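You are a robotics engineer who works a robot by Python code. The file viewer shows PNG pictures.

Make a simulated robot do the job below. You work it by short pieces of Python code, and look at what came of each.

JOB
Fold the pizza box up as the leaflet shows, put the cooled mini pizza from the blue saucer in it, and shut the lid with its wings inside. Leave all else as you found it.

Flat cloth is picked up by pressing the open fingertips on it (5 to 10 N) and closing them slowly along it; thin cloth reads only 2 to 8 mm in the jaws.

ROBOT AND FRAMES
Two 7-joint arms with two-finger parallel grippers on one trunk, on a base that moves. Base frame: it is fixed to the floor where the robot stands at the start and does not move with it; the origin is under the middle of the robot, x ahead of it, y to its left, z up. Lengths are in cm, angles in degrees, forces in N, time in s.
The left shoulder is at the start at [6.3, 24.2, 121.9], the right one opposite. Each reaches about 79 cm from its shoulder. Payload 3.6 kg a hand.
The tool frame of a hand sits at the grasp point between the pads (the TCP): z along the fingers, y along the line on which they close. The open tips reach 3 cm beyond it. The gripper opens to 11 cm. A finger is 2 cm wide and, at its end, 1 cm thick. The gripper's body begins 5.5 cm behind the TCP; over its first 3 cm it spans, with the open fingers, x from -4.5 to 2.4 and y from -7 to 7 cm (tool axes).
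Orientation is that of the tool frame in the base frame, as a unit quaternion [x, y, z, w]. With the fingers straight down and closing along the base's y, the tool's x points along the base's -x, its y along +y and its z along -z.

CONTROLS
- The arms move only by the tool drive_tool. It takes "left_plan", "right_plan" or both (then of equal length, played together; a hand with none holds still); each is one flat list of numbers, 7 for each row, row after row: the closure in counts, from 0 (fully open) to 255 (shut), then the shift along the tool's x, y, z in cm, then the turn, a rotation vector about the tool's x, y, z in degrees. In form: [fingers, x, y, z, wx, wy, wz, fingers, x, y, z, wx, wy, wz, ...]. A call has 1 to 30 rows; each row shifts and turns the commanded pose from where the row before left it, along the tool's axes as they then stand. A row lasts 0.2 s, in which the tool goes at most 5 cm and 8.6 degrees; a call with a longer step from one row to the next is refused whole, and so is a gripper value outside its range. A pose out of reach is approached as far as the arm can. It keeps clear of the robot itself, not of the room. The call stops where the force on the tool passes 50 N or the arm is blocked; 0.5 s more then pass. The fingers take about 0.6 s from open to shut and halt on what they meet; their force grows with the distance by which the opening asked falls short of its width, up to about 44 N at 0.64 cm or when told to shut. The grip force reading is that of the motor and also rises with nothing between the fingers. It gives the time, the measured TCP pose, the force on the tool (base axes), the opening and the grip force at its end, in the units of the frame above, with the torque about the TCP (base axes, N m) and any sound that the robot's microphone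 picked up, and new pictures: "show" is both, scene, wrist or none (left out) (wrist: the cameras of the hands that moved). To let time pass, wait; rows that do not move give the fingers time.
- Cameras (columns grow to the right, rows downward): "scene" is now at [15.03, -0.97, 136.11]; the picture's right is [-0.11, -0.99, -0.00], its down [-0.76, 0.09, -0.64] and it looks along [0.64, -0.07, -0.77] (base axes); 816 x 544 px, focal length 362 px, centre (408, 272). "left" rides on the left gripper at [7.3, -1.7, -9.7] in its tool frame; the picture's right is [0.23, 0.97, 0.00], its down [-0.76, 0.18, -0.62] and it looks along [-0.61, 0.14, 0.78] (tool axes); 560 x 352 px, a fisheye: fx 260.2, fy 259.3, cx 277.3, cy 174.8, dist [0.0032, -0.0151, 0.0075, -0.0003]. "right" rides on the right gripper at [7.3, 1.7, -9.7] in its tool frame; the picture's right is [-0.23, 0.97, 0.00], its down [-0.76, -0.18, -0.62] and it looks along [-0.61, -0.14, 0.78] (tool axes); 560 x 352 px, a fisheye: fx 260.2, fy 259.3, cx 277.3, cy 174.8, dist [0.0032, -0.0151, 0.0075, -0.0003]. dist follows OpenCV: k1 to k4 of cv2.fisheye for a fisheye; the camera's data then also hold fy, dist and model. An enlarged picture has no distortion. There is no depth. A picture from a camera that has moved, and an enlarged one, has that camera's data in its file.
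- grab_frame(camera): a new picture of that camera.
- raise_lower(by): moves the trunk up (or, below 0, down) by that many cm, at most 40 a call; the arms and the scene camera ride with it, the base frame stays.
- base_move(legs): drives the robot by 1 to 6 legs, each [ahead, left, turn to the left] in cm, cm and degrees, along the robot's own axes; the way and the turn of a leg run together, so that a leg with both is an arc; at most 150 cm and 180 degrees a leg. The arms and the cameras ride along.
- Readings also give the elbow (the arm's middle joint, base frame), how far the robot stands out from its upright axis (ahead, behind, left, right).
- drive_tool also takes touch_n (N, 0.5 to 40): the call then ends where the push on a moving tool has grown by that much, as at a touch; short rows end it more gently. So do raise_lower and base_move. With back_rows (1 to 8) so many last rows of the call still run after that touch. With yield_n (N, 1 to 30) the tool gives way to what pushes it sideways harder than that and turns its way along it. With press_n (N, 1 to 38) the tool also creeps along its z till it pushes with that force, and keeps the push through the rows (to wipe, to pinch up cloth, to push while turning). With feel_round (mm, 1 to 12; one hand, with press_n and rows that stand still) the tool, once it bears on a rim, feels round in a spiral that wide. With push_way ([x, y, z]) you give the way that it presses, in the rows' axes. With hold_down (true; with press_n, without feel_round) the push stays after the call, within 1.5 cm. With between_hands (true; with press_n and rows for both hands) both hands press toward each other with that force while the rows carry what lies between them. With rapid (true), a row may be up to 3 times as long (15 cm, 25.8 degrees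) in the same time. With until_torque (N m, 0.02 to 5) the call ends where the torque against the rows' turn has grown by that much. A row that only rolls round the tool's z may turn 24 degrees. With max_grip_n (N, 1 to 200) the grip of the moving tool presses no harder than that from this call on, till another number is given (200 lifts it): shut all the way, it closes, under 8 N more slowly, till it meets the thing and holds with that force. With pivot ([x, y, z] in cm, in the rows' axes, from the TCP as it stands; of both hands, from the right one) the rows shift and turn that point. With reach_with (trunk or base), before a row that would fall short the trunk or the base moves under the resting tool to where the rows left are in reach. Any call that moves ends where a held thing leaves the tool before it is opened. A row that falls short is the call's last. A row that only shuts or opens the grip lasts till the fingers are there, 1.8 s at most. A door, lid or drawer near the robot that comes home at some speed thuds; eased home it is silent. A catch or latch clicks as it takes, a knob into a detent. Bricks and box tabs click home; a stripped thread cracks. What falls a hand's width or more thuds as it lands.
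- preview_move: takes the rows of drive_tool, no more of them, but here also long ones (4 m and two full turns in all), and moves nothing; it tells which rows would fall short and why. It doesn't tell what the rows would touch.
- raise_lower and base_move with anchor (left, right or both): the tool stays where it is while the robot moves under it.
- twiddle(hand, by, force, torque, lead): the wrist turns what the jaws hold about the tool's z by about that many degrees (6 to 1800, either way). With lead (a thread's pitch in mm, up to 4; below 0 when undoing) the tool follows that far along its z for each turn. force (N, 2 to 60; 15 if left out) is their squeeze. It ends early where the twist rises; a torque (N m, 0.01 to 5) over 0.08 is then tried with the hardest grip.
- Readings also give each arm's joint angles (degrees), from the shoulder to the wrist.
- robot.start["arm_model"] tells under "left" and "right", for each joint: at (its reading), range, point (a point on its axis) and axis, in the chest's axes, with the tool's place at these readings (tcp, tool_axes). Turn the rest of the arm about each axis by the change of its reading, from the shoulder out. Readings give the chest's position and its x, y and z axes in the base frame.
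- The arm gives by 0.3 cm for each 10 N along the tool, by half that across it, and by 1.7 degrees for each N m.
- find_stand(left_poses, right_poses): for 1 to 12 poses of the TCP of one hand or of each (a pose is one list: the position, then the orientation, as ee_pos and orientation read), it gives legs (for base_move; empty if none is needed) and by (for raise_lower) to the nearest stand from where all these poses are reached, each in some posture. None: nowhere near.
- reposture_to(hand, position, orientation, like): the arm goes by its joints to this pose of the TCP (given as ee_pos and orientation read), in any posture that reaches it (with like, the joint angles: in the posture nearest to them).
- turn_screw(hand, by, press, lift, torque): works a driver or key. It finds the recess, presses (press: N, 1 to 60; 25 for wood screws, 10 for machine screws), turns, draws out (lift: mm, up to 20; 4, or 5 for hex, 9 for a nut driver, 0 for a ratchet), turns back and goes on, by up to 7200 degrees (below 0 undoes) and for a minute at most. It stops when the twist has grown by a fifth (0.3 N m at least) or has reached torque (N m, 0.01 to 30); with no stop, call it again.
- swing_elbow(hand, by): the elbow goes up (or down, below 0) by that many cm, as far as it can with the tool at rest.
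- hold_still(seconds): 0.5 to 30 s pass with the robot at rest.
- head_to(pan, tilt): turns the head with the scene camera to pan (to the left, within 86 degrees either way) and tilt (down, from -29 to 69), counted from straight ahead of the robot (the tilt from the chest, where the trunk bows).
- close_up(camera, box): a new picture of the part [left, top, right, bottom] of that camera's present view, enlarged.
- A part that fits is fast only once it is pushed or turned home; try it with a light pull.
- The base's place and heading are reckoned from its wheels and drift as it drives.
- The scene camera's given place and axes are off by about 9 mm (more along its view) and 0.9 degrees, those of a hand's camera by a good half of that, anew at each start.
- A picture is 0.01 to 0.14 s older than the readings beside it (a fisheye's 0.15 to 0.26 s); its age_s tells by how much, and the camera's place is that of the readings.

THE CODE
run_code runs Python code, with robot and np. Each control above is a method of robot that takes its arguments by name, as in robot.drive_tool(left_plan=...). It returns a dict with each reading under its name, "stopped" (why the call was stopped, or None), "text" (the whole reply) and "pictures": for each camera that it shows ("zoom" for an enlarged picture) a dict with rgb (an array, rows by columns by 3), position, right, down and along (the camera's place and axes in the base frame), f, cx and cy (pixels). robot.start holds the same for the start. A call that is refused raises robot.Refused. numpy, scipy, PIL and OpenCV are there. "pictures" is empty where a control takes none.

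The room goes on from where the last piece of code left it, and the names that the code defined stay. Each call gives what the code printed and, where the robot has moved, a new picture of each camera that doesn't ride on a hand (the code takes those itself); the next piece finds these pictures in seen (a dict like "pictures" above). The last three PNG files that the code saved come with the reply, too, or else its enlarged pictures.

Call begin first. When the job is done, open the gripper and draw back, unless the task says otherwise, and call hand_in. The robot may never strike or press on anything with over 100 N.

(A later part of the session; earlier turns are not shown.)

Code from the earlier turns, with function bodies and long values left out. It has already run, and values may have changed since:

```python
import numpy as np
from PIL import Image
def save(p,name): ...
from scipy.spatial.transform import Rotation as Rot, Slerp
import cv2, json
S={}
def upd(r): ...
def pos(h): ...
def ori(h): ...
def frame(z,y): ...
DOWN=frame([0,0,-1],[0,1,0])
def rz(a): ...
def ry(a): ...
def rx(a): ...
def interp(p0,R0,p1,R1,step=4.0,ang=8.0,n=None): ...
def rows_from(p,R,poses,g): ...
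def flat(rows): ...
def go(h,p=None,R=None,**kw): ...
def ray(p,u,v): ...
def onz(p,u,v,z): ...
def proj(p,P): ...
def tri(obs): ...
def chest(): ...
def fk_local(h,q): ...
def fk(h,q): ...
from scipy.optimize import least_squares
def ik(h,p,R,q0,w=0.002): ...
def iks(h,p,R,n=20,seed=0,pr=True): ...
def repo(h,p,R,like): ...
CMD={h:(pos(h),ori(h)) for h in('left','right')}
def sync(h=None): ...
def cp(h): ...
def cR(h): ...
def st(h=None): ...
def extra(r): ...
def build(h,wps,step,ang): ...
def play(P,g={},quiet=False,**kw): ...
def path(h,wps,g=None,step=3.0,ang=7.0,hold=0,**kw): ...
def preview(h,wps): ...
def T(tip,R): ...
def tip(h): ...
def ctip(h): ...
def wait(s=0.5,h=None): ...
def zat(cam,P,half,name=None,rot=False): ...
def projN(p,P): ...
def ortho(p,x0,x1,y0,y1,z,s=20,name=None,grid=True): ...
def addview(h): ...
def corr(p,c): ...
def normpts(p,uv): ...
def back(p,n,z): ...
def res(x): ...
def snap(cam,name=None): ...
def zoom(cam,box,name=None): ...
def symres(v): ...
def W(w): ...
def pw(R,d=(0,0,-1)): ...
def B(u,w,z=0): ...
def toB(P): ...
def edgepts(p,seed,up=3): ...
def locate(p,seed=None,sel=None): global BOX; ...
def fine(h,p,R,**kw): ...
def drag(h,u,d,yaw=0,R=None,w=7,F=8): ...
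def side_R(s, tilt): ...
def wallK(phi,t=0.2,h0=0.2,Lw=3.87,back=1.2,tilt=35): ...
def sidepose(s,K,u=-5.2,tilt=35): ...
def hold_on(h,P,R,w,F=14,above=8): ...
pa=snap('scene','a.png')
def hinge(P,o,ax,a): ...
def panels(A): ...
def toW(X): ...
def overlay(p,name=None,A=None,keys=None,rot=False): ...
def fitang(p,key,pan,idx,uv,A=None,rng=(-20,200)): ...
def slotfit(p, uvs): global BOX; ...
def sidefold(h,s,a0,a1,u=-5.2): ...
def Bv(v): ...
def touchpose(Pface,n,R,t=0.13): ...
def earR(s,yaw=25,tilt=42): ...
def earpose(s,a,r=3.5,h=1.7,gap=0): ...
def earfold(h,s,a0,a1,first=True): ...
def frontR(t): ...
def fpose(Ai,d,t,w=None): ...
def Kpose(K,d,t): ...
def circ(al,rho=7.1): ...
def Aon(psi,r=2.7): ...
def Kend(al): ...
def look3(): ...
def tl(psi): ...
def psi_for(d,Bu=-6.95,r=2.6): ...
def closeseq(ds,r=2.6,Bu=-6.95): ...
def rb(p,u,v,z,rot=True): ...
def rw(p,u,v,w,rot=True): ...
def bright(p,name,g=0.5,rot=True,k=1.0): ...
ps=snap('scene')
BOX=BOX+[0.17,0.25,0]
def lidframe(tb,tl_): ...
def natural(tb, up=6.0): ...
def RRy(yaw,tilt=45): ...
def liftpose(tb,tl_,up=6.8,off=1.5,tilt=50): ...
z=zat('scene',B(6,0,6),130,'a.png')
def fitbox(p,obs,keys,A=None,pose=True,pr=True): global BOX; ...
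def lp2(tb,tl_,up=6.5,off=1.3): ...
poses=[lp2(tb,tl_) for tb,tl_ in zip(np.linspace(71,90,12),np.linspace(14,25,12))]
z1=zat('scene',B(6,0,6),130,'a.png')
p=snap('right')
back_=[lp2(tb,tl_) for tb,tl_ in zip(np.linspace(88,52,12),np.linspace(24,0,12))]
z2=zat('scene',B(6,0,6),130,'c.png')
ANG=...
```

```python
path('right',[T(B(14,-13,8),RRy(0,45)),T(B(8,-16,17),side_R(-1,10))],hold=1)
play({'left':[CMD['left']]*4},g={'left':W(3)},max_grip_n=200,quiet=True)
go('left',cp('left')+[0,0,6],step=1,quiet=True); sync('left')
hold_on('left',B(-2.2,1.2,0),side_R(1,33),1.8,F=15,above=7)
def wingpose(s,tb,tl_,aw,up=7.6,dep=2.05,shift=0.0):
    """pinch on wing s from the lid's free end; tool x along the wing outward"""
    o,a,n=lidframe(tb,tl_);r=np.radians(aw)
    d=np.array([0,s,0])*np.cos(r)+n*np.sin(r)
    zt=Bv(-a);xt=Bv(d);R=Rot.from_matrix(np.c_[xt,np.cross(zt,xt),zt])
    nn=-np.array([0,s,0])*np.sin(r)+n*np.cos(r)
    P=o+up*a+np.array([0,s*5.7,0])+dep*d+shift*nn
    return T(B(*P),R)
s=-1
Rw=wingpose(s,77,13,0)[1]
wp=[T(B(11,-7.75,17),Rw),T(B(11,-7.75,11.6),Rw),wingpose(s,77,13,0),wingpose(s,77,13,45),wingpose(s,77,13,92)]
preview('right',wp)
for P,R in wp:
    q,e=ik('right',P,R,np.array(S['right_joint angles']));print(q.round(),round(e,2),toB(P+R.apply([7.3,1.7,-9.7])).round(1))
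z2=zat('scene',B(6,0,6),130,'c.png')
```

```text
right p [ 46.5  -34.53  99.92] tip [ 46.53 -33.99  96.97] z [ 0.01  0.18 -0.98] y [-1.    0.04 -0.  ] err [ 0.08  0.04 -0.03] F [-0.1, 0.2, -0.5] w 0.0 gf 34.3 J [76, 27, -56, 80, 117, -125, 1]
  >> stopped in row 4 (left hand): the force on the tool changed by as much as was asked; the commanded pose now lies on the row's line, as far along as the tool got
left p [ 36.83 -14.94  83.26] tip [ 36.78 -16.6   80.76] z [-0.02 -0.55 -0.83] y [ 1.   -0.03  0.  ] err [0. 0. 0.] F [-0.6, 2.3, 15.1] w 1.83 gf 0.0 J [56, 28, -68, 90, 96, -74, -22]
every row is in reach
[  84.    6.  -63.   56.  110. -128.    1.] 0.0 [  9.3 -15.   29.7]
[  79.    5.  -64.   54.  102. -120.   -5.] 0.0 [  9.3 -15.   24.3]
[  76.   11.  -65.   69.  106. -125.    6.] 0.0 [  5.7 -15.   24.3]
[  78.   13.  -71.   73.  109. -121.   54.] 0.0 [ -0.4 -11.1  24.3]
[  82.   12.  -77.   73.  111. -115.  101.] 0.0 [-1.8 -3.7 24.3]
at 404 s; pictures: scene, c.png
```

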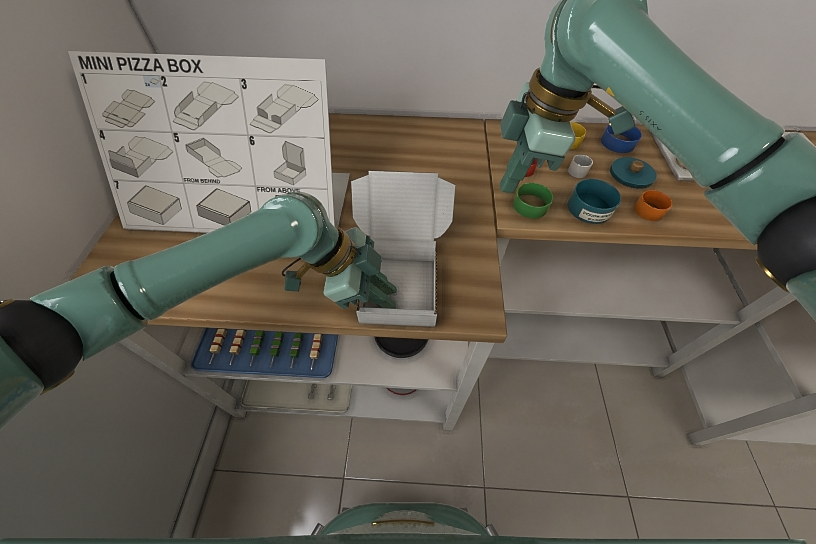

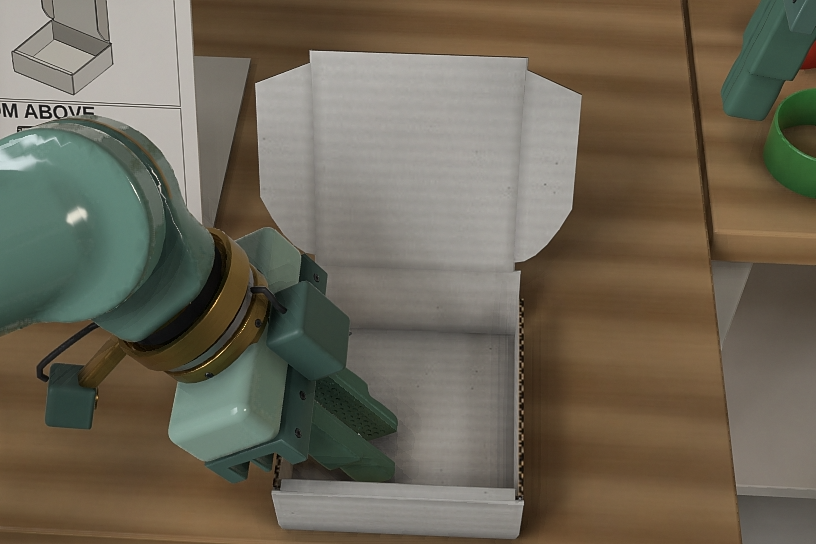

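```python
ANG=fitbox(z2,[(None,'f',2,272,491),(None,'f',3,524,499),(None,'f',1,279,528),(None,'f',0,520,539),(None,'sR',2,522,298),(None,'b',3,519,272),(None,'lid',3,528,58),(None,'lid',2,310,51),(None,'wR',4,582,95),(None,'wL',4,255,83),(None,'wR',3,574,209)],['b','lid','wR','wL'])
Rw=wingpose(s,77,13,0)[1]
path('right',[T(B(11,-7.8,17),Rw)],g=W(7.5),hold=2)
fine('right',*T(B(11,-7.8,15.5),Rw))
go('right',*T(B(11,-7.8,11.6),Rw),step=0.8,hold=1)
# rear finger draws the lid upright
go('right',*T(B(7.45-3.6,-7.8,11.6),Rw),step=0.6,hold=1)
# close while keeping the rear finger in place
ds=np.arange(7.0,0.4,-0.65)
play({'right':[T(B(7.45-d/2+0.15,-7.8,11.6),Rw) for d in ds]+[T(B(7.45,-7.8,11.6),Rw)]*2},g={'right':[W(7.5)]+[W(d) for d in ds]+[W(ds[-1])]})
p=snap('right'); Image.fromarray(np.ascontiguousarray(p['rgb'][::-1,::-1])).save('b.png')
z2=zat('scene',B(6,0,8),130,'c.png'); print(toB(tip('right')))
```

```text
{'b': 61.4, 'lid': 2.0, 'wR': 1.4, 'wL': -4.3} [ 38.87 -17.85  -2.03] 2.2
right p [ 49.52 -26.08  99.72] tip [ 49.54 -26.09  96.72] z [ 0.01 -0.   -1.  ] y [-1.    0.04 -0.01] err [-0.07 -0.04 -0.28] F [-0.9, 0.1, 0.0] w 7.53 gf 0.2 J [84, 7, -64, 58, 110, -128, 3]
right p [ 49.51 -26.1   98.54] tip [ 49.51 -26.11  95.54] z [-0. -0. -1.] y [-1.    0.04  0.  ] err [-0.08 -0.06  0.04] F [-0.8, 0.2, 0.5] w 7.53 gf 0.0 J [83, 7, -64, 56, 109, -126, 1]
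right p [ 49.9  -25.9   94.62] tip [ 49.9  -25.91  91.62] z [-0. -0. -1.] y [-1.    0.04  0.  ] err [0.31 0.14 0.02] F [-0.3, 0.1, 0.5] w 7.53 gf 0.1 J [79, 6, -64, 54, 102, -121, -4]
right p [ 42.54 -25.74  94.75] tip [ 42.54 -25.75  91.75] z [-0. -0. -1.] y [-1.    0.04 -0.  ] err [0.1  0.05 0.15] F [0.8, 0.4, 0.9] w 7.53 gf 0.1 J [76, 16, -69, 81, 111, -125, 16]
right p [ 46.06 -25.88  94.8 ] tip [ 46.04 -25.87  91.8 ] z [-0.01  0.   -1.  ] y [-1.    0.03  0.01] err [0.02 0.03 0.2 ] F [-0.1, -0.8, -1.0] w 0.5 gf 0.1 J [77, 12, -67, 69, 108, -124, 6]
[ 7.45156762 -7.75777643 11.80006   ]
at 414 s; pictures: scene, b.png, c.png
```

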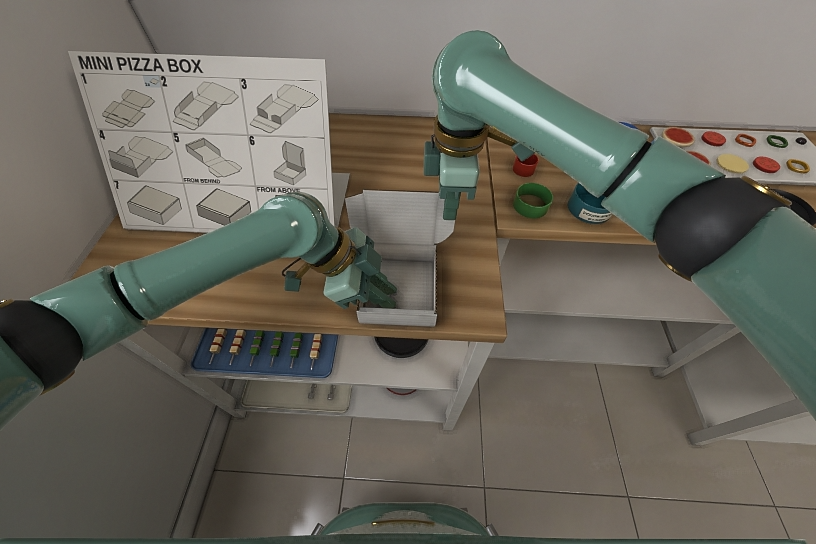

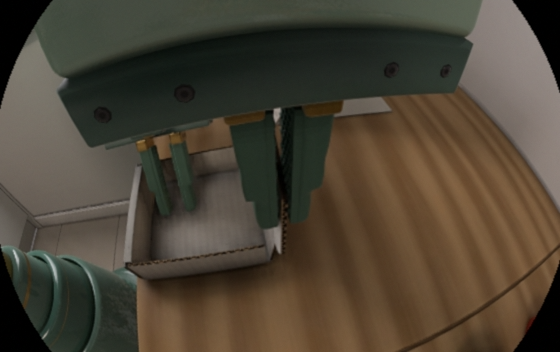

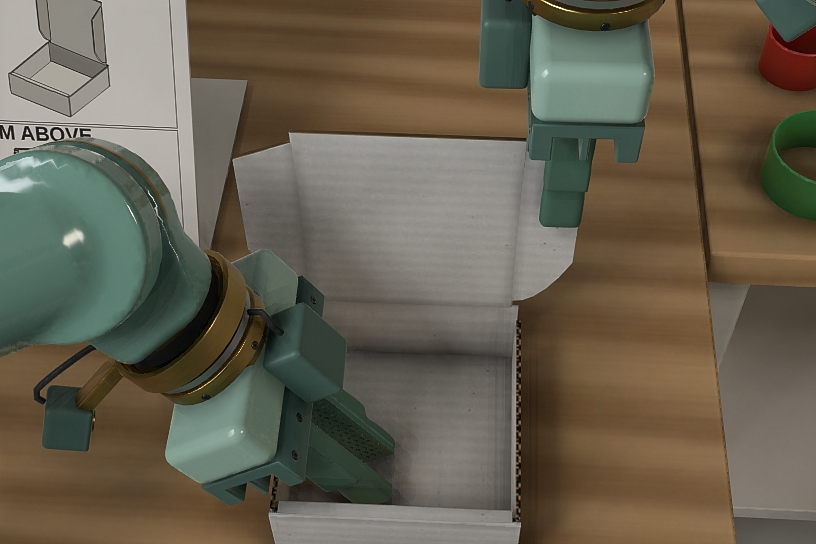

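```python
play({'right':[CMD['right']]*4},g={'right':255},max_grip_n=12)
poses=[wingpose(s,77,13,a,dep=2.07) for a in np.linspace(0,92,20)]
play({'right':poses+[poses[-1]]*4})
p=snap('right'); Image.fromarray(np.ascontiguousarray(p['rgb'][::-1,::-1])).save('b.png')
z2=zat('scene',B(6,0,8),130,'c.png'); print(toB(tip('right')), S['right_moment'])
```

```text
right p [ 46.08 -25.88  94.8 ] tip [ 46.05 -25.88  91.8 ] z [-0.01  0.   -1.  ] y [-1.    0.03  0.01] err [0.04 0.03 0.2 ] F [0.3, -0.4, -0.5] w 0.26 gf 14.3 J [77, 11, -67, 69, 108, -124, 6]
right p [ 44.17 -23.67  94.82] tip [ 44.16 -23.68  91.82] z [-0. -0. -1.] y [ 0.07  1.   -0.  ] err [ 0.12 -0.    0.19] F [-2.1, -1.0, 0.3] w 0.26 gf 14.9 J [83, 12, -79, 73, 112, -115, 101]
[ 5.49570603 -5.63019461 11.82001201] [0.01, 0.19, 0.07]
at 421 s; pictures: scene, b.png, c.png
```

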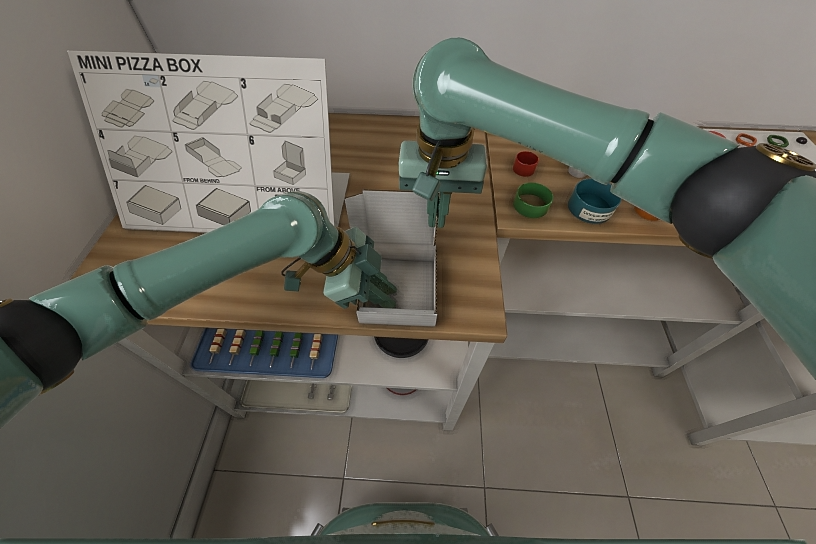

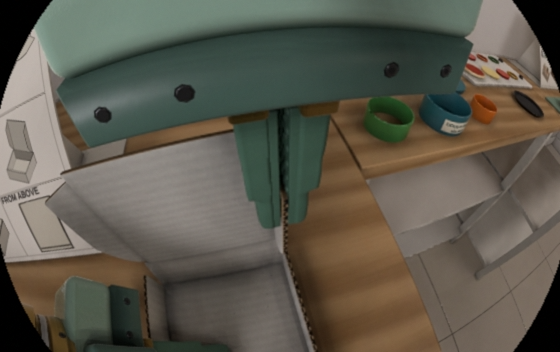

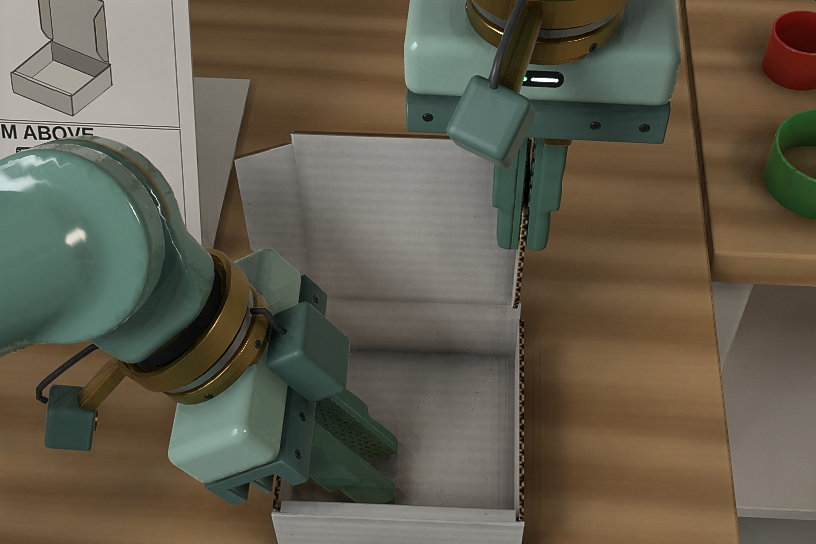

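```python
poses=[wingpose(s,77,13,a,dep=2.07) for a in np.linspace(90,64,7)]
play({'right':poses+[poses[-1]]*2},quiet=True)
play({'right':[CMD['right']]*10},g={'right':[W(d) for d in np.linspace(0.7,5,9)]},max_grip_n=200)
go('right',cp('right')+[0,0,7],step=1.5,quiet=True)
go('right',*T(B(-2,-16,14),side_R(-1,25)),hold=1)
go('left',cp('left')+[0,1,7],step=1.5,quiet=True); sync('left')
go('left',*T(B(0,15,17),side_R(1,5)),hold=1)
z2=zat('scene',B(6,0,6),130,'c.png')
```

```text
right p [ 44.31 -24.7   94.95] tip [ 44.3  -24.7   91.95] z [-0. -0. -1.] y [-0.41  0.91  0.  ] err [ 0.09 -0.04  0.32] F [0.3, 0.1, -0.3] w 5.04 gf 0.1 J [81, 13, -75, 74, 112, -118, 73]
right p [ 36.38 -35.13  97.06] tip [ 36.43 -33.86  94.34] z [ 0.02  0.42 -0.91] y [-1.    0.03 -0.  ] err [ 0.12 -0.09  0.34] F [-0.6, 0.1, 0.7] w 5.04 gf 0.0 J [55, 41, -44, 109, 115, -112, 1]
left p [39.62 -2.45 99.95] tip [39.62 -2.7  96.96] z [-0.   -0.08 -1.  ] y [ 1.   -0.03  0.  ] err [ 0.21  0.15 -0.04] F [-1.2, -0.2, 0.0] w 1.83 gf 0.2 J [88, 39, -79, 100, 123, -112, 5]
at 432 s; pictures: scene, c.png
```

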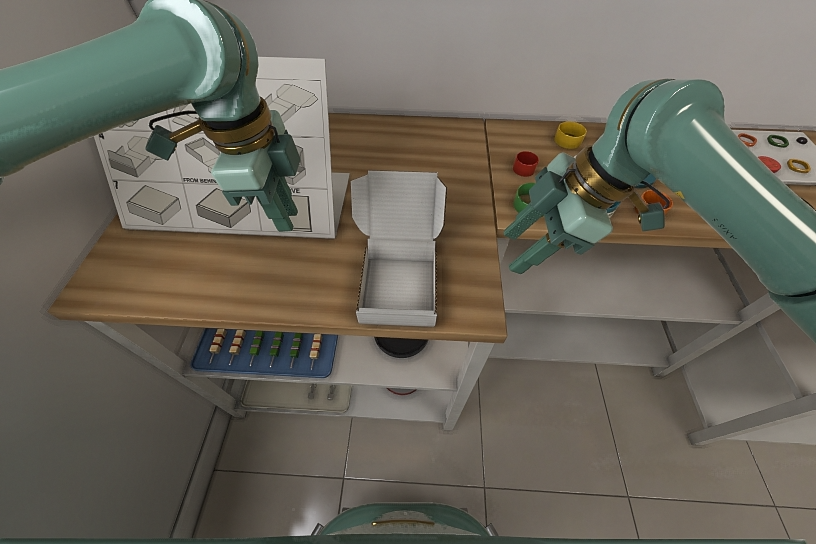

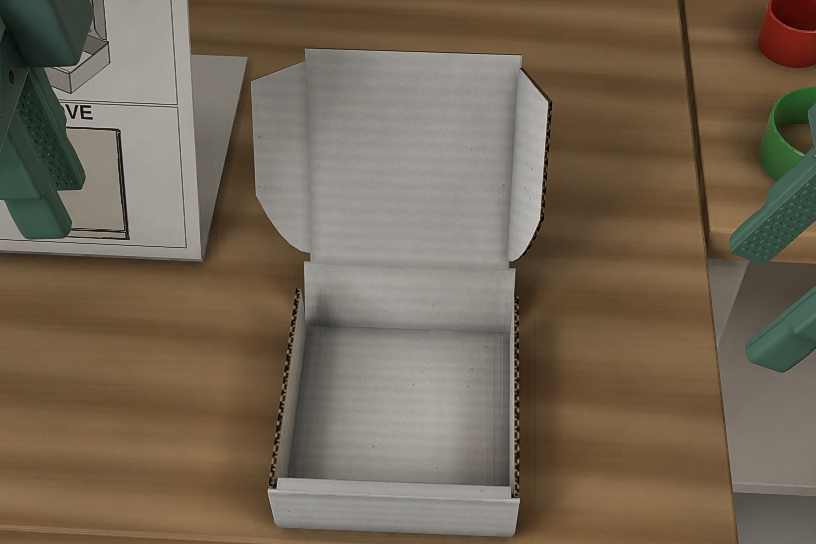

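```python
ANG.update(wR=60,wL=0)
ANG=fitbox(z2,[(None,'f',2,268,489),(None,'f',3,520,498),(None,'f',1,275,526),(None,'f',0,516,536),(None,'sR',2,517,297),(None,'sL',2,298,289),(None,'b',3,515,269),(None,'b',2,304,262),(None,'lid',3,521,55),(None,'lid',2,305,48),(None,'wR',4,550,103),(None,'wL',4,251,81),(None,'wL',3,255,194)],['b','lid','wR','wL','sL','sR'])
overlay(z2,'a.png')
hold_on('right',B(-2.6,-1.2,0),side_R(-1,33),1.5,F=15,above=8)
s=1
Rw=wingpose(s,77,13,0)[1]
wp=[T(B(11,7.8,17),Rw),T(B(11,7.8,11.6),Rw),wingpose(s,77,13,0),wingpose(s,77,13,45),wingpose(s,77,13,92)]
preview('left',wp)
```

```text
{'b': 58.3, 'lid': 3.6, 'wR': 60.2, 'wL': 0.4, 'sL': 89.5, 'sR': 88.7} [ 38.86 -17.78  -1.79] 1.8
  >> stopped in row 5 (right hand): the force on the tool changed by as much as was asked; the commanded pose now lies on the row's line, as far along as the tool got
right p [ 36.23 -20.7   83.23] tip [ 36.29 -19.04  80.73] z [ 0.02  0.55 -0.83] y [-1.    0.03 -0.  ] err [0. 0. 0.] F [0.5, -1.5, 16.9] w 1.53 gf 0.2 J [41, 18, -47, 92, 85, -91, -16]
every row is in reach
at 439 s; pictures: scene, a.png
```

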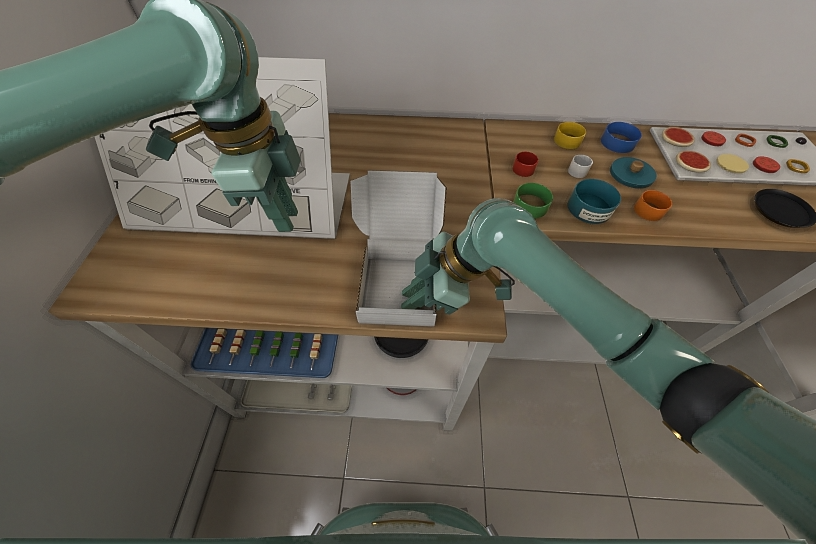

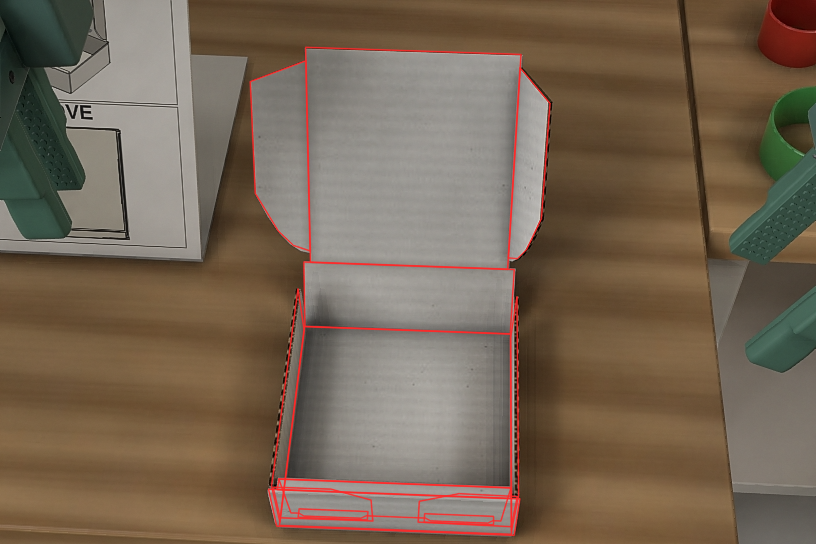

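```python
path('left',[T(B(11.3,7.8,17),Rw)],g=W(7.5),hold=2)
fine('left',*T(B(11.3,7.8,15.5),Rw))
go('left',*T(B(11.3,7.8,11.6),Rw),step=0.8,hold=1,quiet=True)
go('left',*T(B(7.45-3.6,7.8,11.6),Rw),step=0.6,hold=1,quiet=True)
play({'left':[T(B(7.45-d/2+0.15,7.8,11.6),Rw) for d in ds]+[T(B(7.45,7.8,11.6),Rw)]*2},g={'left':[W(7.5)]+[W(d) for d in ds]+[W(ds[-1])]})
print(toB(tip('left')))
p=snap('left'); Image.fromarray(np.ascontiguousarray(p['rgb'][::-1,::-1])).save('b.png')
z2=zat('scene',B(6,0,8),130,'c.png')
```

```text
left p [ 50.63 -10.1   99.86] tip [ 50.63 -10.1   96.86] z [-0.  0. -1.] y [ 1.   -0.03 -0.  ] err [ 0.24  0.24 -0.14] F [-0.3, -0.6, -0.1] w 7.45 gf 0.1 J [92, 10, -79, 55, 118, -116, -9]
left p [ 50.43 -10.3   98.7 ] tip [ 50.43 -10.3   95.7 ] z [-0.  0. -1.] y [ 1.   -0.03 -0.  ] err [0.04 0.04 0.2 ] F [-0.7, -0.3, -1.2] w 7.45 gf 0.0 J [90, 10, -79, 55, 116, -114, -10]
left p [ 46.63 -10.15  94.7 ] tip [ 46.63 -10.14  91.7 ] z [ 0.  0. -1.] y [ 1.   -0.03 -0.  ] err [0.08 0.07 0.1 ] F [0.0, 0.7, 1.1] w 0.5 gf 0.0 J [86, 16, -81, 70, 113, -111, -3]
[ 7.53134362  7.88108384 11.700012  ]
at 449 s; pictures: scene, b.png, c.png
```

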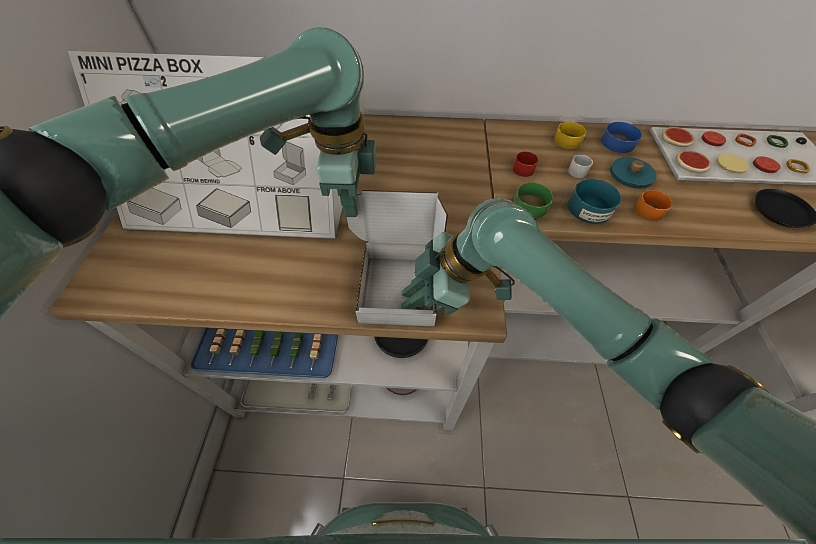

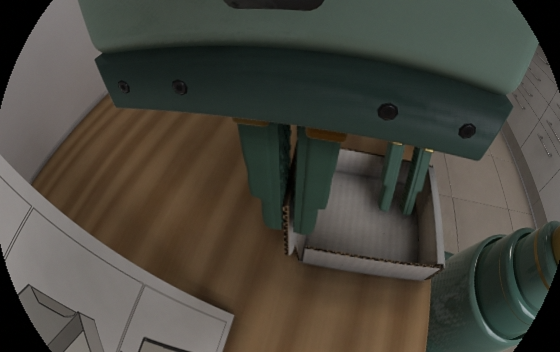

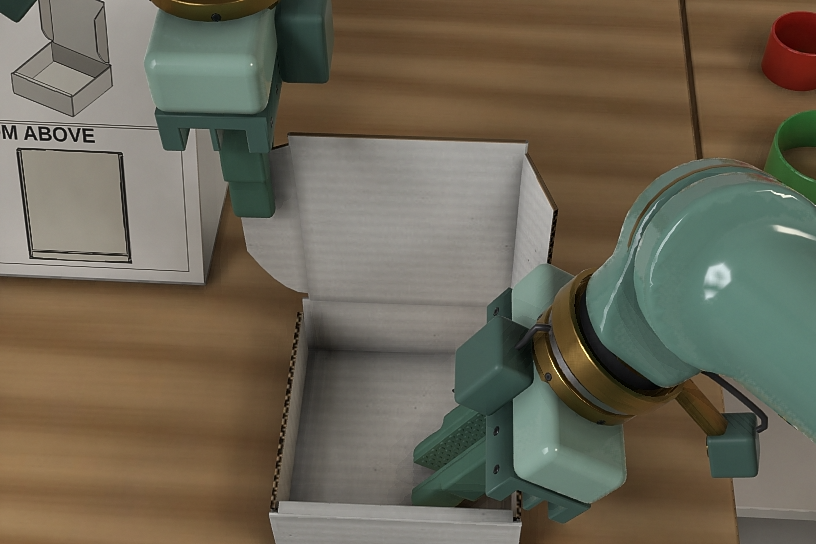

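```python
play({'left':[CMD['left']]*4},g={'left':255},max_grip_n=12)
poses=[wingpose(s,77,13,a,dep=2.1) for a in np.linspace(0,92,20)]
play({'left':poses+[poses[-1]]*4})
z1=zat('scene',B(6,0,8),130,'a.png')
poses=[wingpose(s,77,13,a,dep=2.1) for a in np.linspace(90,62,7)]
play({'left':poses+[poses[-1]]*2},quiet=True)
play({'left':[CMD['left']]*10},g={'left':[W(d) for d in np.linspace(0.7,5,9)]},max_grip_n=200)
go('left',cp('left')+[0,0,7],step=1.5,quiet=True)
go('left',*T(B(-2,18,19),DOWN),hold=1)
go('right',cp('right')+[0,-1,7],step=1.5,quiet=True); sync('right')
go('right',*T(B(-2,-22,16),rz(45)*DOWN),hold=1)
z2=zat('scene',B(6,0,6),130,'c.png')
```

```text
left p [ 46.58 -10.15  94.7 ] tip [ 46.58 -10.15  91.7 ] z [-0.  0. -1.] y [ 1.   -0.03 -0.  ] err [0.03 0.07 0.1 ] F [1.2, 0.3, 0.2] w 0.22 gf 14.9 J [86, 16, -81, 70, 113, -111, -3]
left p [ 44.33 -12.33  94.75] tip [ 44.32 -12.31  91.75] z [-0.    0.01 -1.  ] y [-0.01  1.    0.01] err [-0.05 -0.    0.12] F [0.2, 1.3, 1.1] w 0.26 gf 15.0 J [93, 15, -95, 75, 118, -100, 91]
left p [ 44.62 -11.29  94.68] tip [ 44.63 -11.29  91.68] z [ 0.  0. -1.] y [0.49 0.87 0.  ] err [-0.04 -0.01  0.05] F [-0.7, -0.4, 0.4] w 5.04 gf 0.0 J [90, 17, -90, 75, 116, -104, 61]
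left p [ 37.4    0.27 102.02] tip [37.42  0.26 99.02] z [ 0.01 -0.   -1.  ] y [ 0.  1. -0.] err [-0.02 -0.    0.02] F [0.5, -0.5, -0.4] w 5.04 gf 0.1 J [104, 43, -97, 106, 127, -104, 95]
right p [ 36.24 -39.75  98.99] tip [ 36.24 -39.75  95.99] z [ 0.  0. -1.] y [-0.7   0.71  0.  ] err [ 0.07 -0.04 -0.01] F [-0.5, -0.2, 0.8] w 1.53 gf 0.0 J [77, 44, -67, 109, 124, -128, 62]
at 466 s; pictures: scene, a.png, c.png
```

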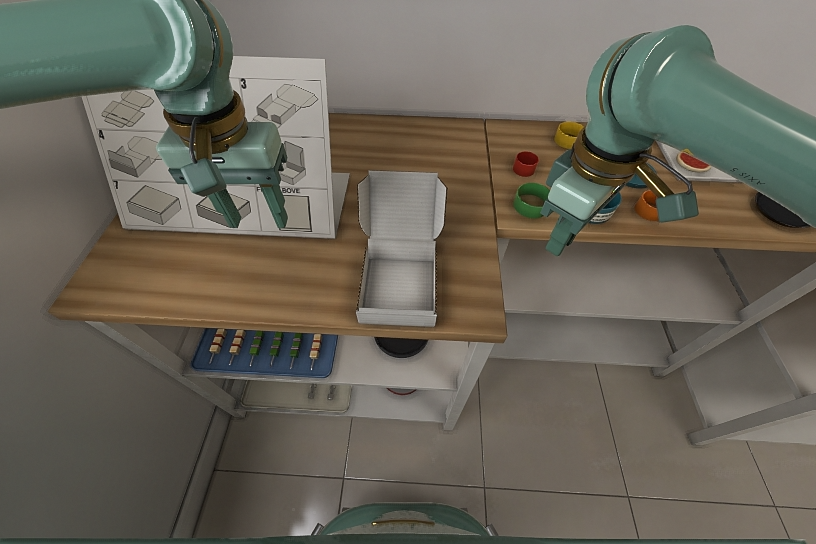

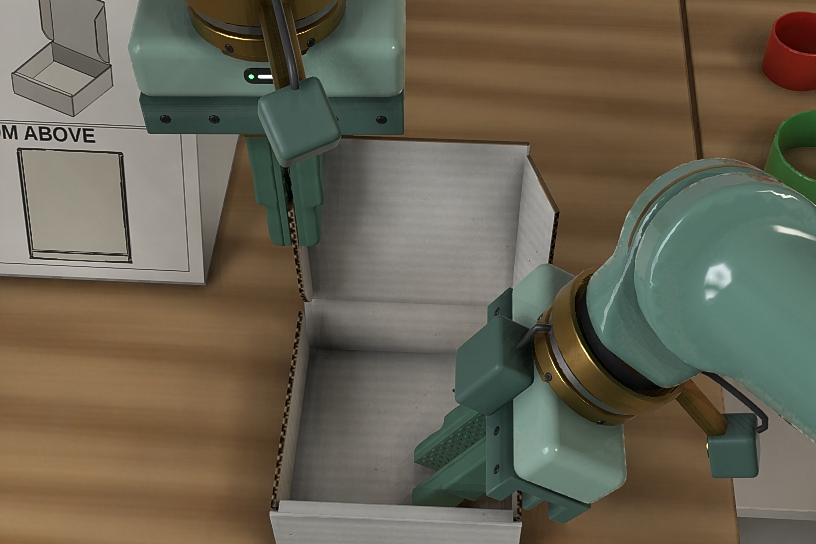

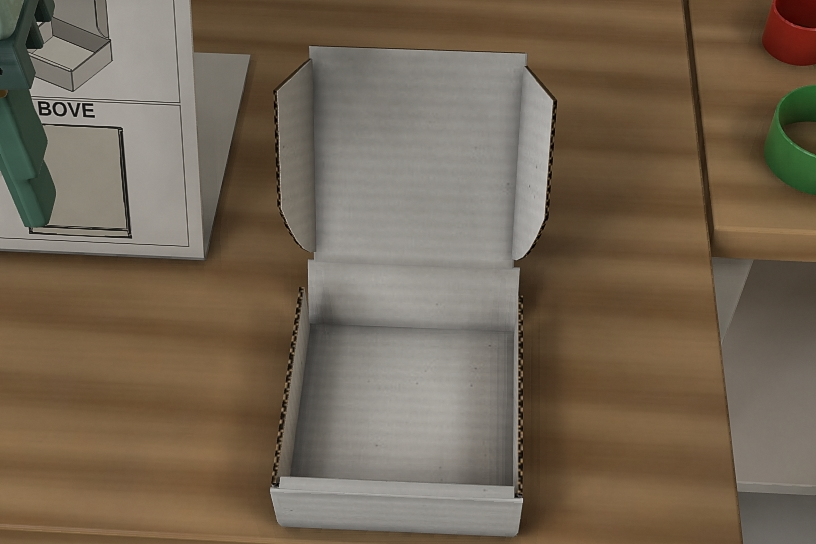

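```python
ANG=fitbox(z2,[(None,'f',2,271,488),(None,'f',3,523,498),(None,'f',1,278,525),(None,'f',0,519,535),(None,'sR',2,521,296),(None,'sL',2,301,287),(None,'b',3,519,268),(None,'b',2,308,260),(None,'lid',3,526,53),(None,'lid',2,309,45),(None,'wR',4,555,101),(None,'wL',4,275,91)],['b','lid','wR','wL','sL','sR'],A=dict(ANG,wL=60))
BOX_BEFORE=BOX.copy()
go('left',[30,-12,100],DOWN,quiet=True)
r=upd(robot.head_to(pan=30,tilt=35)); pA=snap('scene','a.png')
r=upd(robot.raise_lower(by=38)); extra(r); sync(); print(S['chest position'],S['trunk travel left (down, up)'],S['stands out'])
r=upd(robot.head_to(pan=30,tilt=42)); pB=snap('scene','b.png')
```

```text
{'b': 58.0, 'lid': 3.8, 'wR': 59.8, 'wL': 60.1, 'sL': 89.1, 'sR': 88.8} [ 38.88 -17.79  -1.99] 1.5
[-9.94, -18.87, 158.48] [-69.6, 6.7] [52.0, 32.2, 39.5, 49.3]
at 476 s; pictures: scene, a.png, b.png
```

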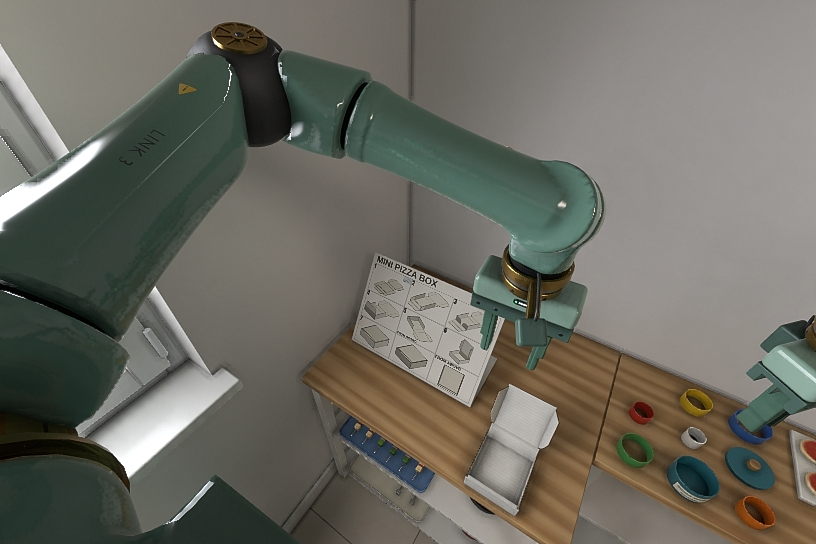

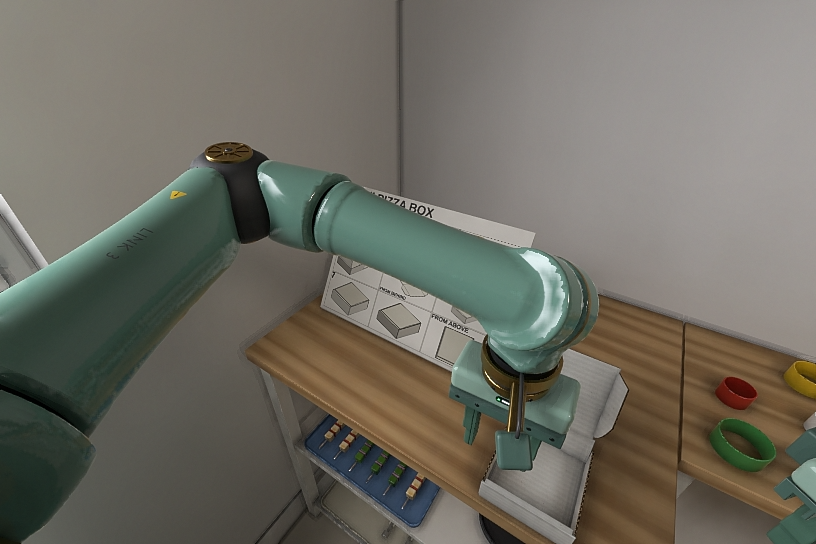

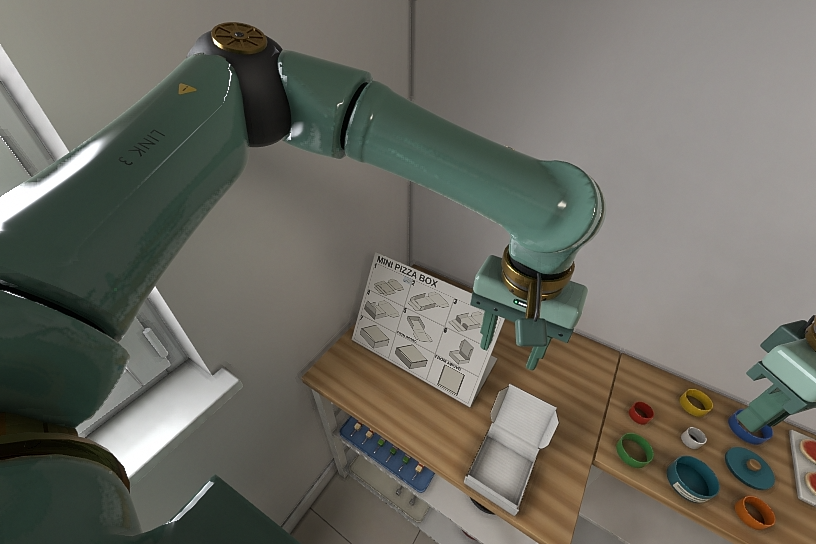

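```python
TLc,e=tri([(ps,67,51),(pB,375,253)]);print('TL',TLc,e)
TRc,e=tri([(ps,325,59),(pA,535,234)]);print('TR (weak)',TRc,e)
BLc=onz(pB,352,338,80.5);BRc=onz(pB,470,405,80.5);print(BLc,BRc)
print('sill',tri([(pB,241,381),(pa,417,181)]),'wall/sill',tri([(pB,213,374),(pa,394,167)]))
print('corner',onz(pB,410,262,80), 'back edge',onz(pB,619,354,80),onz(pA,684,323,80))
preview('left',[([42,10,135],ry(-15)*DOWN),([48,14,132],ry(-25)*DOWN)])
```

```text
TL [ 67.98760491  36.34601652 105.80247882] [0.07737770281621012, 0.07737770281620411]
TR (weak) [ 68.78996791  -5.11233422 104.73556226] [0.020740494524479732, 0.020740494524471177]
[53.5726113  36.89446995 80.5       ] [51.63856384 -4.86710827 80.5       ]
sill (array([ 17.9256108 ,  37.3236906 , 104.61896503]), [0.31855091612783504, 0.3185509161278415]) wall/sill (array([ 16.3722688 ,  44.79272346, 103.48284521]), [0.22762298975350032, 0.2276229897535066])
corner [96.47583665 40.11229105 80.        ] back edge [ 91.58413354 -38.46579187  80.        ] [ 92.13469034 -38.84152591  80.        ]
every row is in reach
at 476 s; pictures: scene
```

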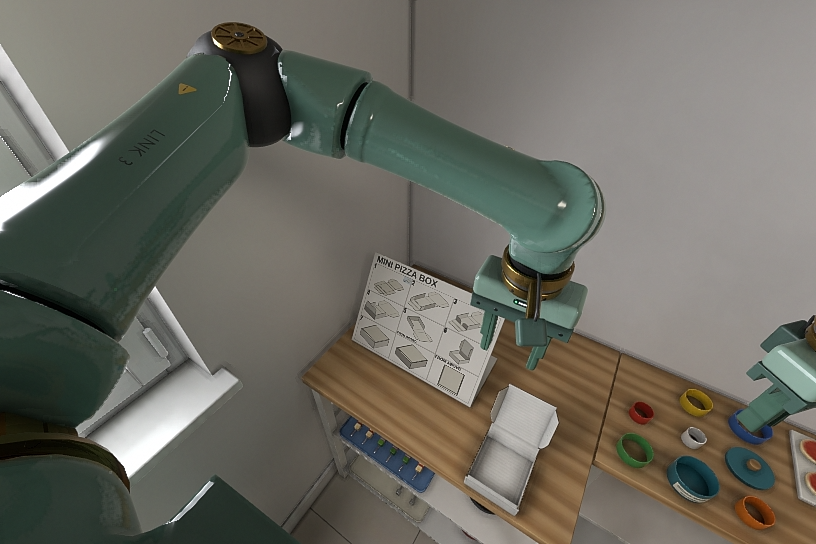

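```python
path('left',[([42,10,140],ry(-10)*DOWN),([50,16,138],ry(-15)*DOWN)],hold=2)
pL1=snap('left'); Image.fromarray(np.ascontiguousarray(pL1['rgb'][::-1,::-1])).save('a.png')
def fs(h,poses):
    r=robot.find_stand(**{h+'_poses':[[float(v) for v in np.r_[P,R.as_quat()]] for P,R in poses]}); print(r['text']); return r
for R in(DOWN,ry(-15)*DOWN,ry(-25)*DOWN,rx(30)*DOWN,rx(40)*ry(-15)*DOWN):
    fs('left',[T([84,30,81.5],R)])
```

```text
left p [ 50.07  16.15 138.09] tip [ 50.84  16.15 135.19] z [ 0.26 -0.   -0.97] y [0. 1. 0.] err [0.07 0.15 0.09] F [0.2, -0.9, -0.2] w 5.04 gf 0.0 J [94, 41, -102, 63, 115, -82, 46]
legs: [[15.0, 30.0, 0.0], [0.0, 0.0, -30.0]]
by: -60.0
legs: [[15.0, 30.0, 0.0], [0.0, 0.0, -30.0]]
by: -60.0
legs: [[15.0, 22.5, 0.0], [0.0, 0.0, -15.0]]
by: -60.0
legs: [[15.0, 22.5, 0.0], [0.0, 0.0, -30.0]]
by: -60.0
legs: [[15.0, 15.0, 0.0], [0.0, 0.0, -30.0]]
by: -60.0
at 479 s; pictures: scene, a.png
```

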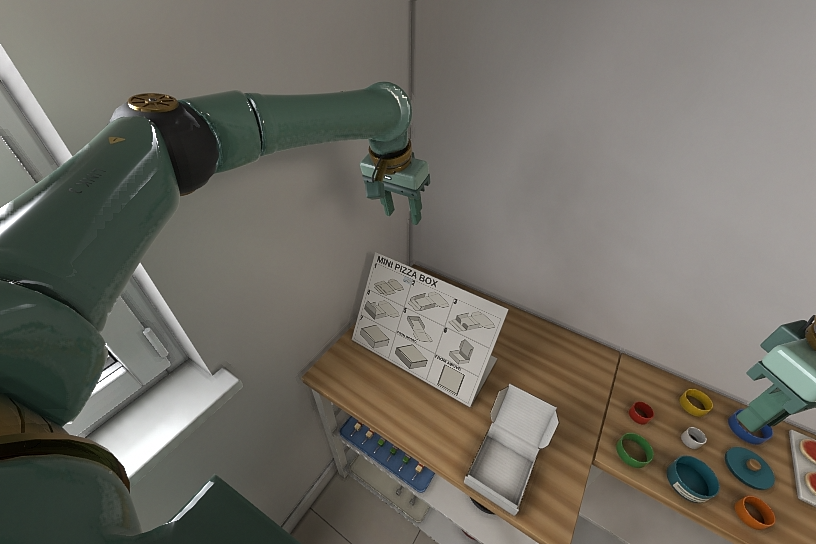

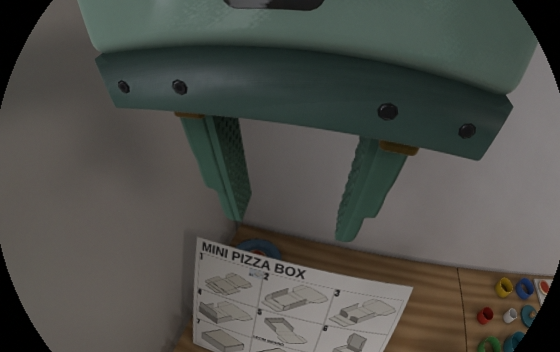

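```python
pC=snap('scene')
TRc,e=tri([(ps,325,59),(pC,508,310)]);print('TR',TRc,e)
p_,R_,pts,axs=fk('left',S['left_joint angles']);print(pts.round(1),axs.round(2))
im=pC['rgb'].copy()
def circle(im,p,P,r):
    u,v=projN(p,np.array(P));d=(np.array(P)-p['position'])@p['along'];cv2.circle(im,(int(u),int(v)),int(p['f']*r/d),(255,0,0),1,cv2.LINE_AA)
for t in np.linspace(0,1,7): circle(im,pC,pts[5]+(pts[4]-pts[5])*t,4)
circle(im,pC,pts[3],5.5);circle(im,pC,pts[6],4)
Image.fromarray(cv2.resize(im[40:300,60:460],None,fx=2,fy=2)).save('a.png')
zL=zat('left',[84,28,81],40,'b.png',True)
print(np.linalg.norm(pts[3]-pts[1]),np.linalg.norm(pts[5]-pts[3]))
```

```text
TR [ 66.21912847  -5.6652147  105.89688964] [0.002619110193729716, 0.0026191101937187854]
[[ -8.   -1.5 158.5]
 [ -8.    5.3 158.5]
 [ -0.9  11.5 159. ]
 [ 17.4  23.6 159.7]
 [ 27.   23.  158.9]
 [ 45.2  16.  156.5]
 [ 46.6  16.  151.2]] [[-0.   -1.    0.  ]
 [-0.07  0.    1.  ]
 [-0.75 -0.66 -0.05]
 [-0.07  0.16 -0.99]
 [-0.93  0.36  0.12]
 [-0.73 -0.6   0.32]
 [-0.26  0.    0.97]]
31.3365669487171 28.95266867568455
at 479 s; pictures: a.png, b.png
```

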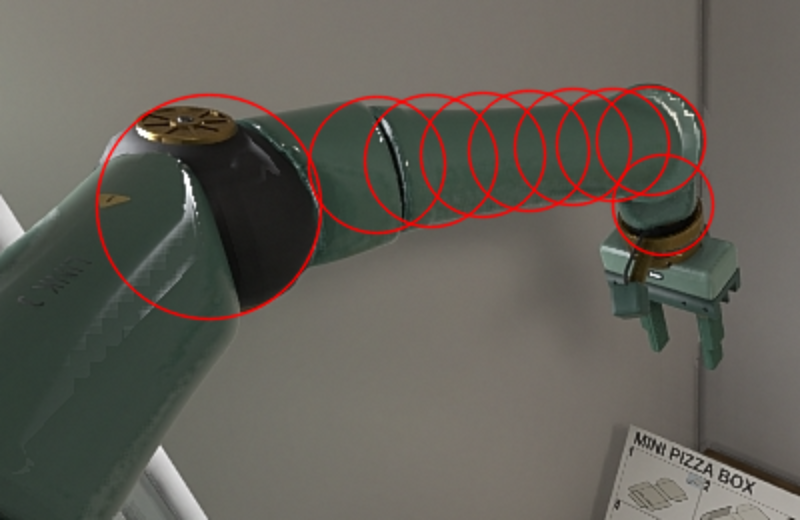

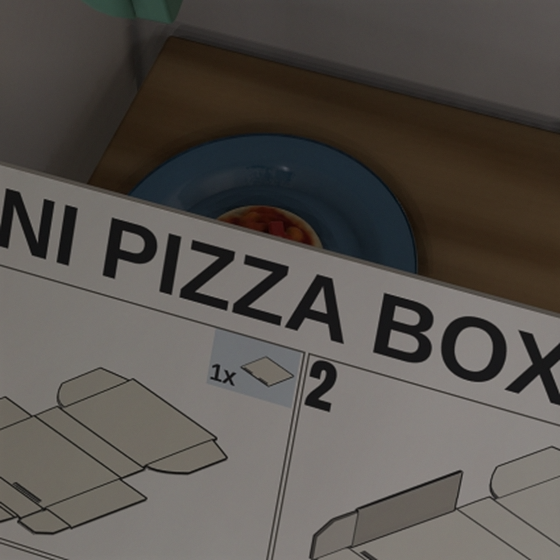

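```python
r=upd(robot.base_move(legs=[[8,0,0]])); extra(r); sync(); print(S['robot x, y, heading'])
path('left',[([60,14,138],ry(-5)*DOWN)],hold=2)
zL1=zat('left',[83,28,81],40,'a.png',True)
path('left',[([60,-5,136],rx(15)*ry(-5)*DOWN)],hold=2)
zL2=zat('left',[83,28,81],40,'b.png',True)
r=upd(robot.head_to(pan=0,tilt=69))
```

```text
[-1.95, -19.14, -0.1]
left p [ 59.76  14.13 137.93] tip [ 60.04  14.11 134.94] z [ 0.09 -0.01 -1.  ] y [ 0.    1.   -0.01] err [-0.24  0.13 -0.07] F [0.1, -1.1, -0.3] w 5.04 gf 0.0 J [92, 26, -100, 38, 127, -96, 40]
left p [ 59.79  -4.86 136.06] tip [ 60.06  -4.1  133.17] z [ 0.09  0.25 -0.96] y [-0.    0.97  0.25] err [-0.21  0.14  0.06] F [0.5, 0.4, -0.4] w 5.04 gf 0.0 J [88, -6, -104, 20, 120, -103, 58]
at 487 s; pictures: scene, a.png, b.png
```

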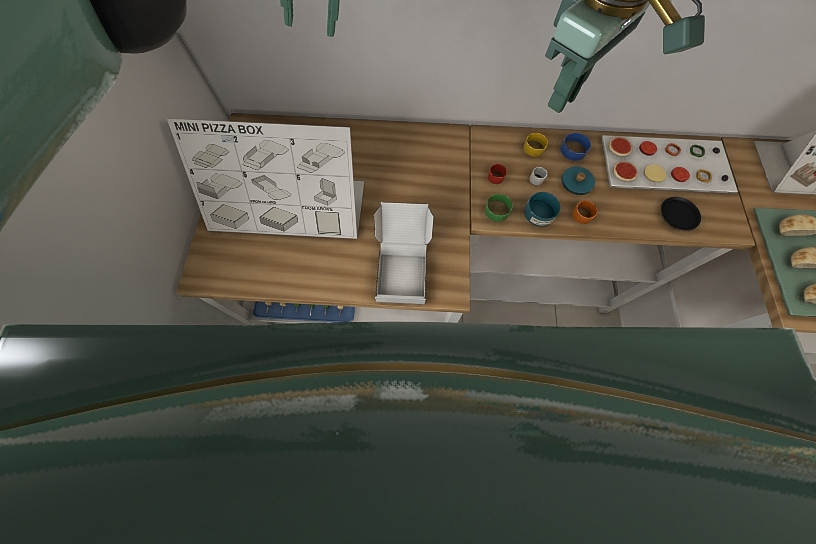

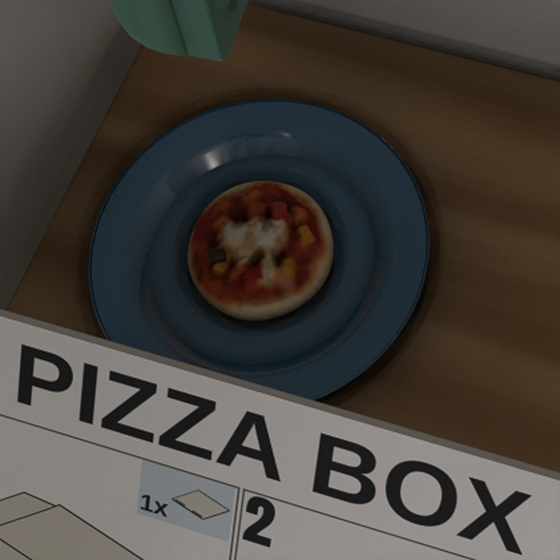

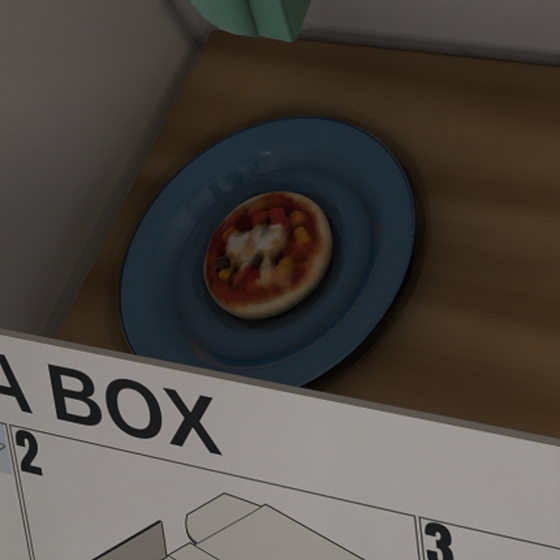

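```python
def R_(u,v): return 560-u,560-v
print(tri([(zL1,*R_(306,235)),(zL2,*R_(302,235))]),tri([(zL1,*R_(218,256)),(zL2,*R_(223,264))]),tri([(zL1,*R_(279,209)),(zL2,*R_(277,214))]))
def circfit(p,uvs,z):
    P=np.array([onz(p,*R_(u,v),z)[:2] for u,v in uvs]);s=least_squares(lambda x:np.linalg.norm(P-x[:2],axis=1)-x[2],np.r_[P.mean(0),3]);return s.x.round(2),np.abs(s.fun).max().round(2)
for z in(81,81.5,82):
    print(z,'pizza',circfit(zL1,[(188,255),(265,180),(334,245),(256,321),(208,203),(316,201),(310,297),(208,302)],z),circfit(zL2,[(204,268),(282,191),(333,243),(256,319),(228,212),(310,297)],z))
    print(z,'saucer',circfit(zL1,[(90,262),(275,101),(430,245),(140,157),(385,147),(380,357)],z),circfit(zL2,[(119,290),(310,117),(415,225),(180,172),(365,335)],z))
```

```text
(array([83.69068472, 27.54839515, 81.66913389]), [0.11233088992851237, 0.11233088992849016]) (array([81.7012528 , 30.94184283, 81.89401658]), [0.12444275303608882, 0.12444275303607628]) (array([84.40221167, 29.00252704, 82.12292779]), [0.10589185629573436, 0.10589185629571002])
81 pizza (array([83.08, 29.5 ,  3.33]), np.float64(0.11)) (array([82.81, 29.33,  3.41]), np.float64(0.17))
81 saucer (array([83.1 , 29.52,  7.53]), np.float64(0.11)) (array([82.96, 29.52,  7.49]), np.float64(0.04))
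81.5 pizza (array([82.84, 29.37,  3.3 ]), np.float64(0.11)) (array([82.56, 29.03,  3.38]), np.float64(0.17))
81.5 saucer (array([82.87, 29.4 ,  7.47]), np.float64(0.11)) (array([82.72, 29.21,  7.43]), np.float64(0.04))
82 pizza (array([82.61, 29.24,  3.28]), np.float64(0.11)) (array([82.32, 28.73,  3.36]), np.float64(0.17))
82 saucer (array([82.63, 29.27,  7.41]), np.float64(0.11)) (array([82.47, 28.91,  7.37]), np.float64(0.04))
at 487 s; pictures: none, as the robot has not moved
```

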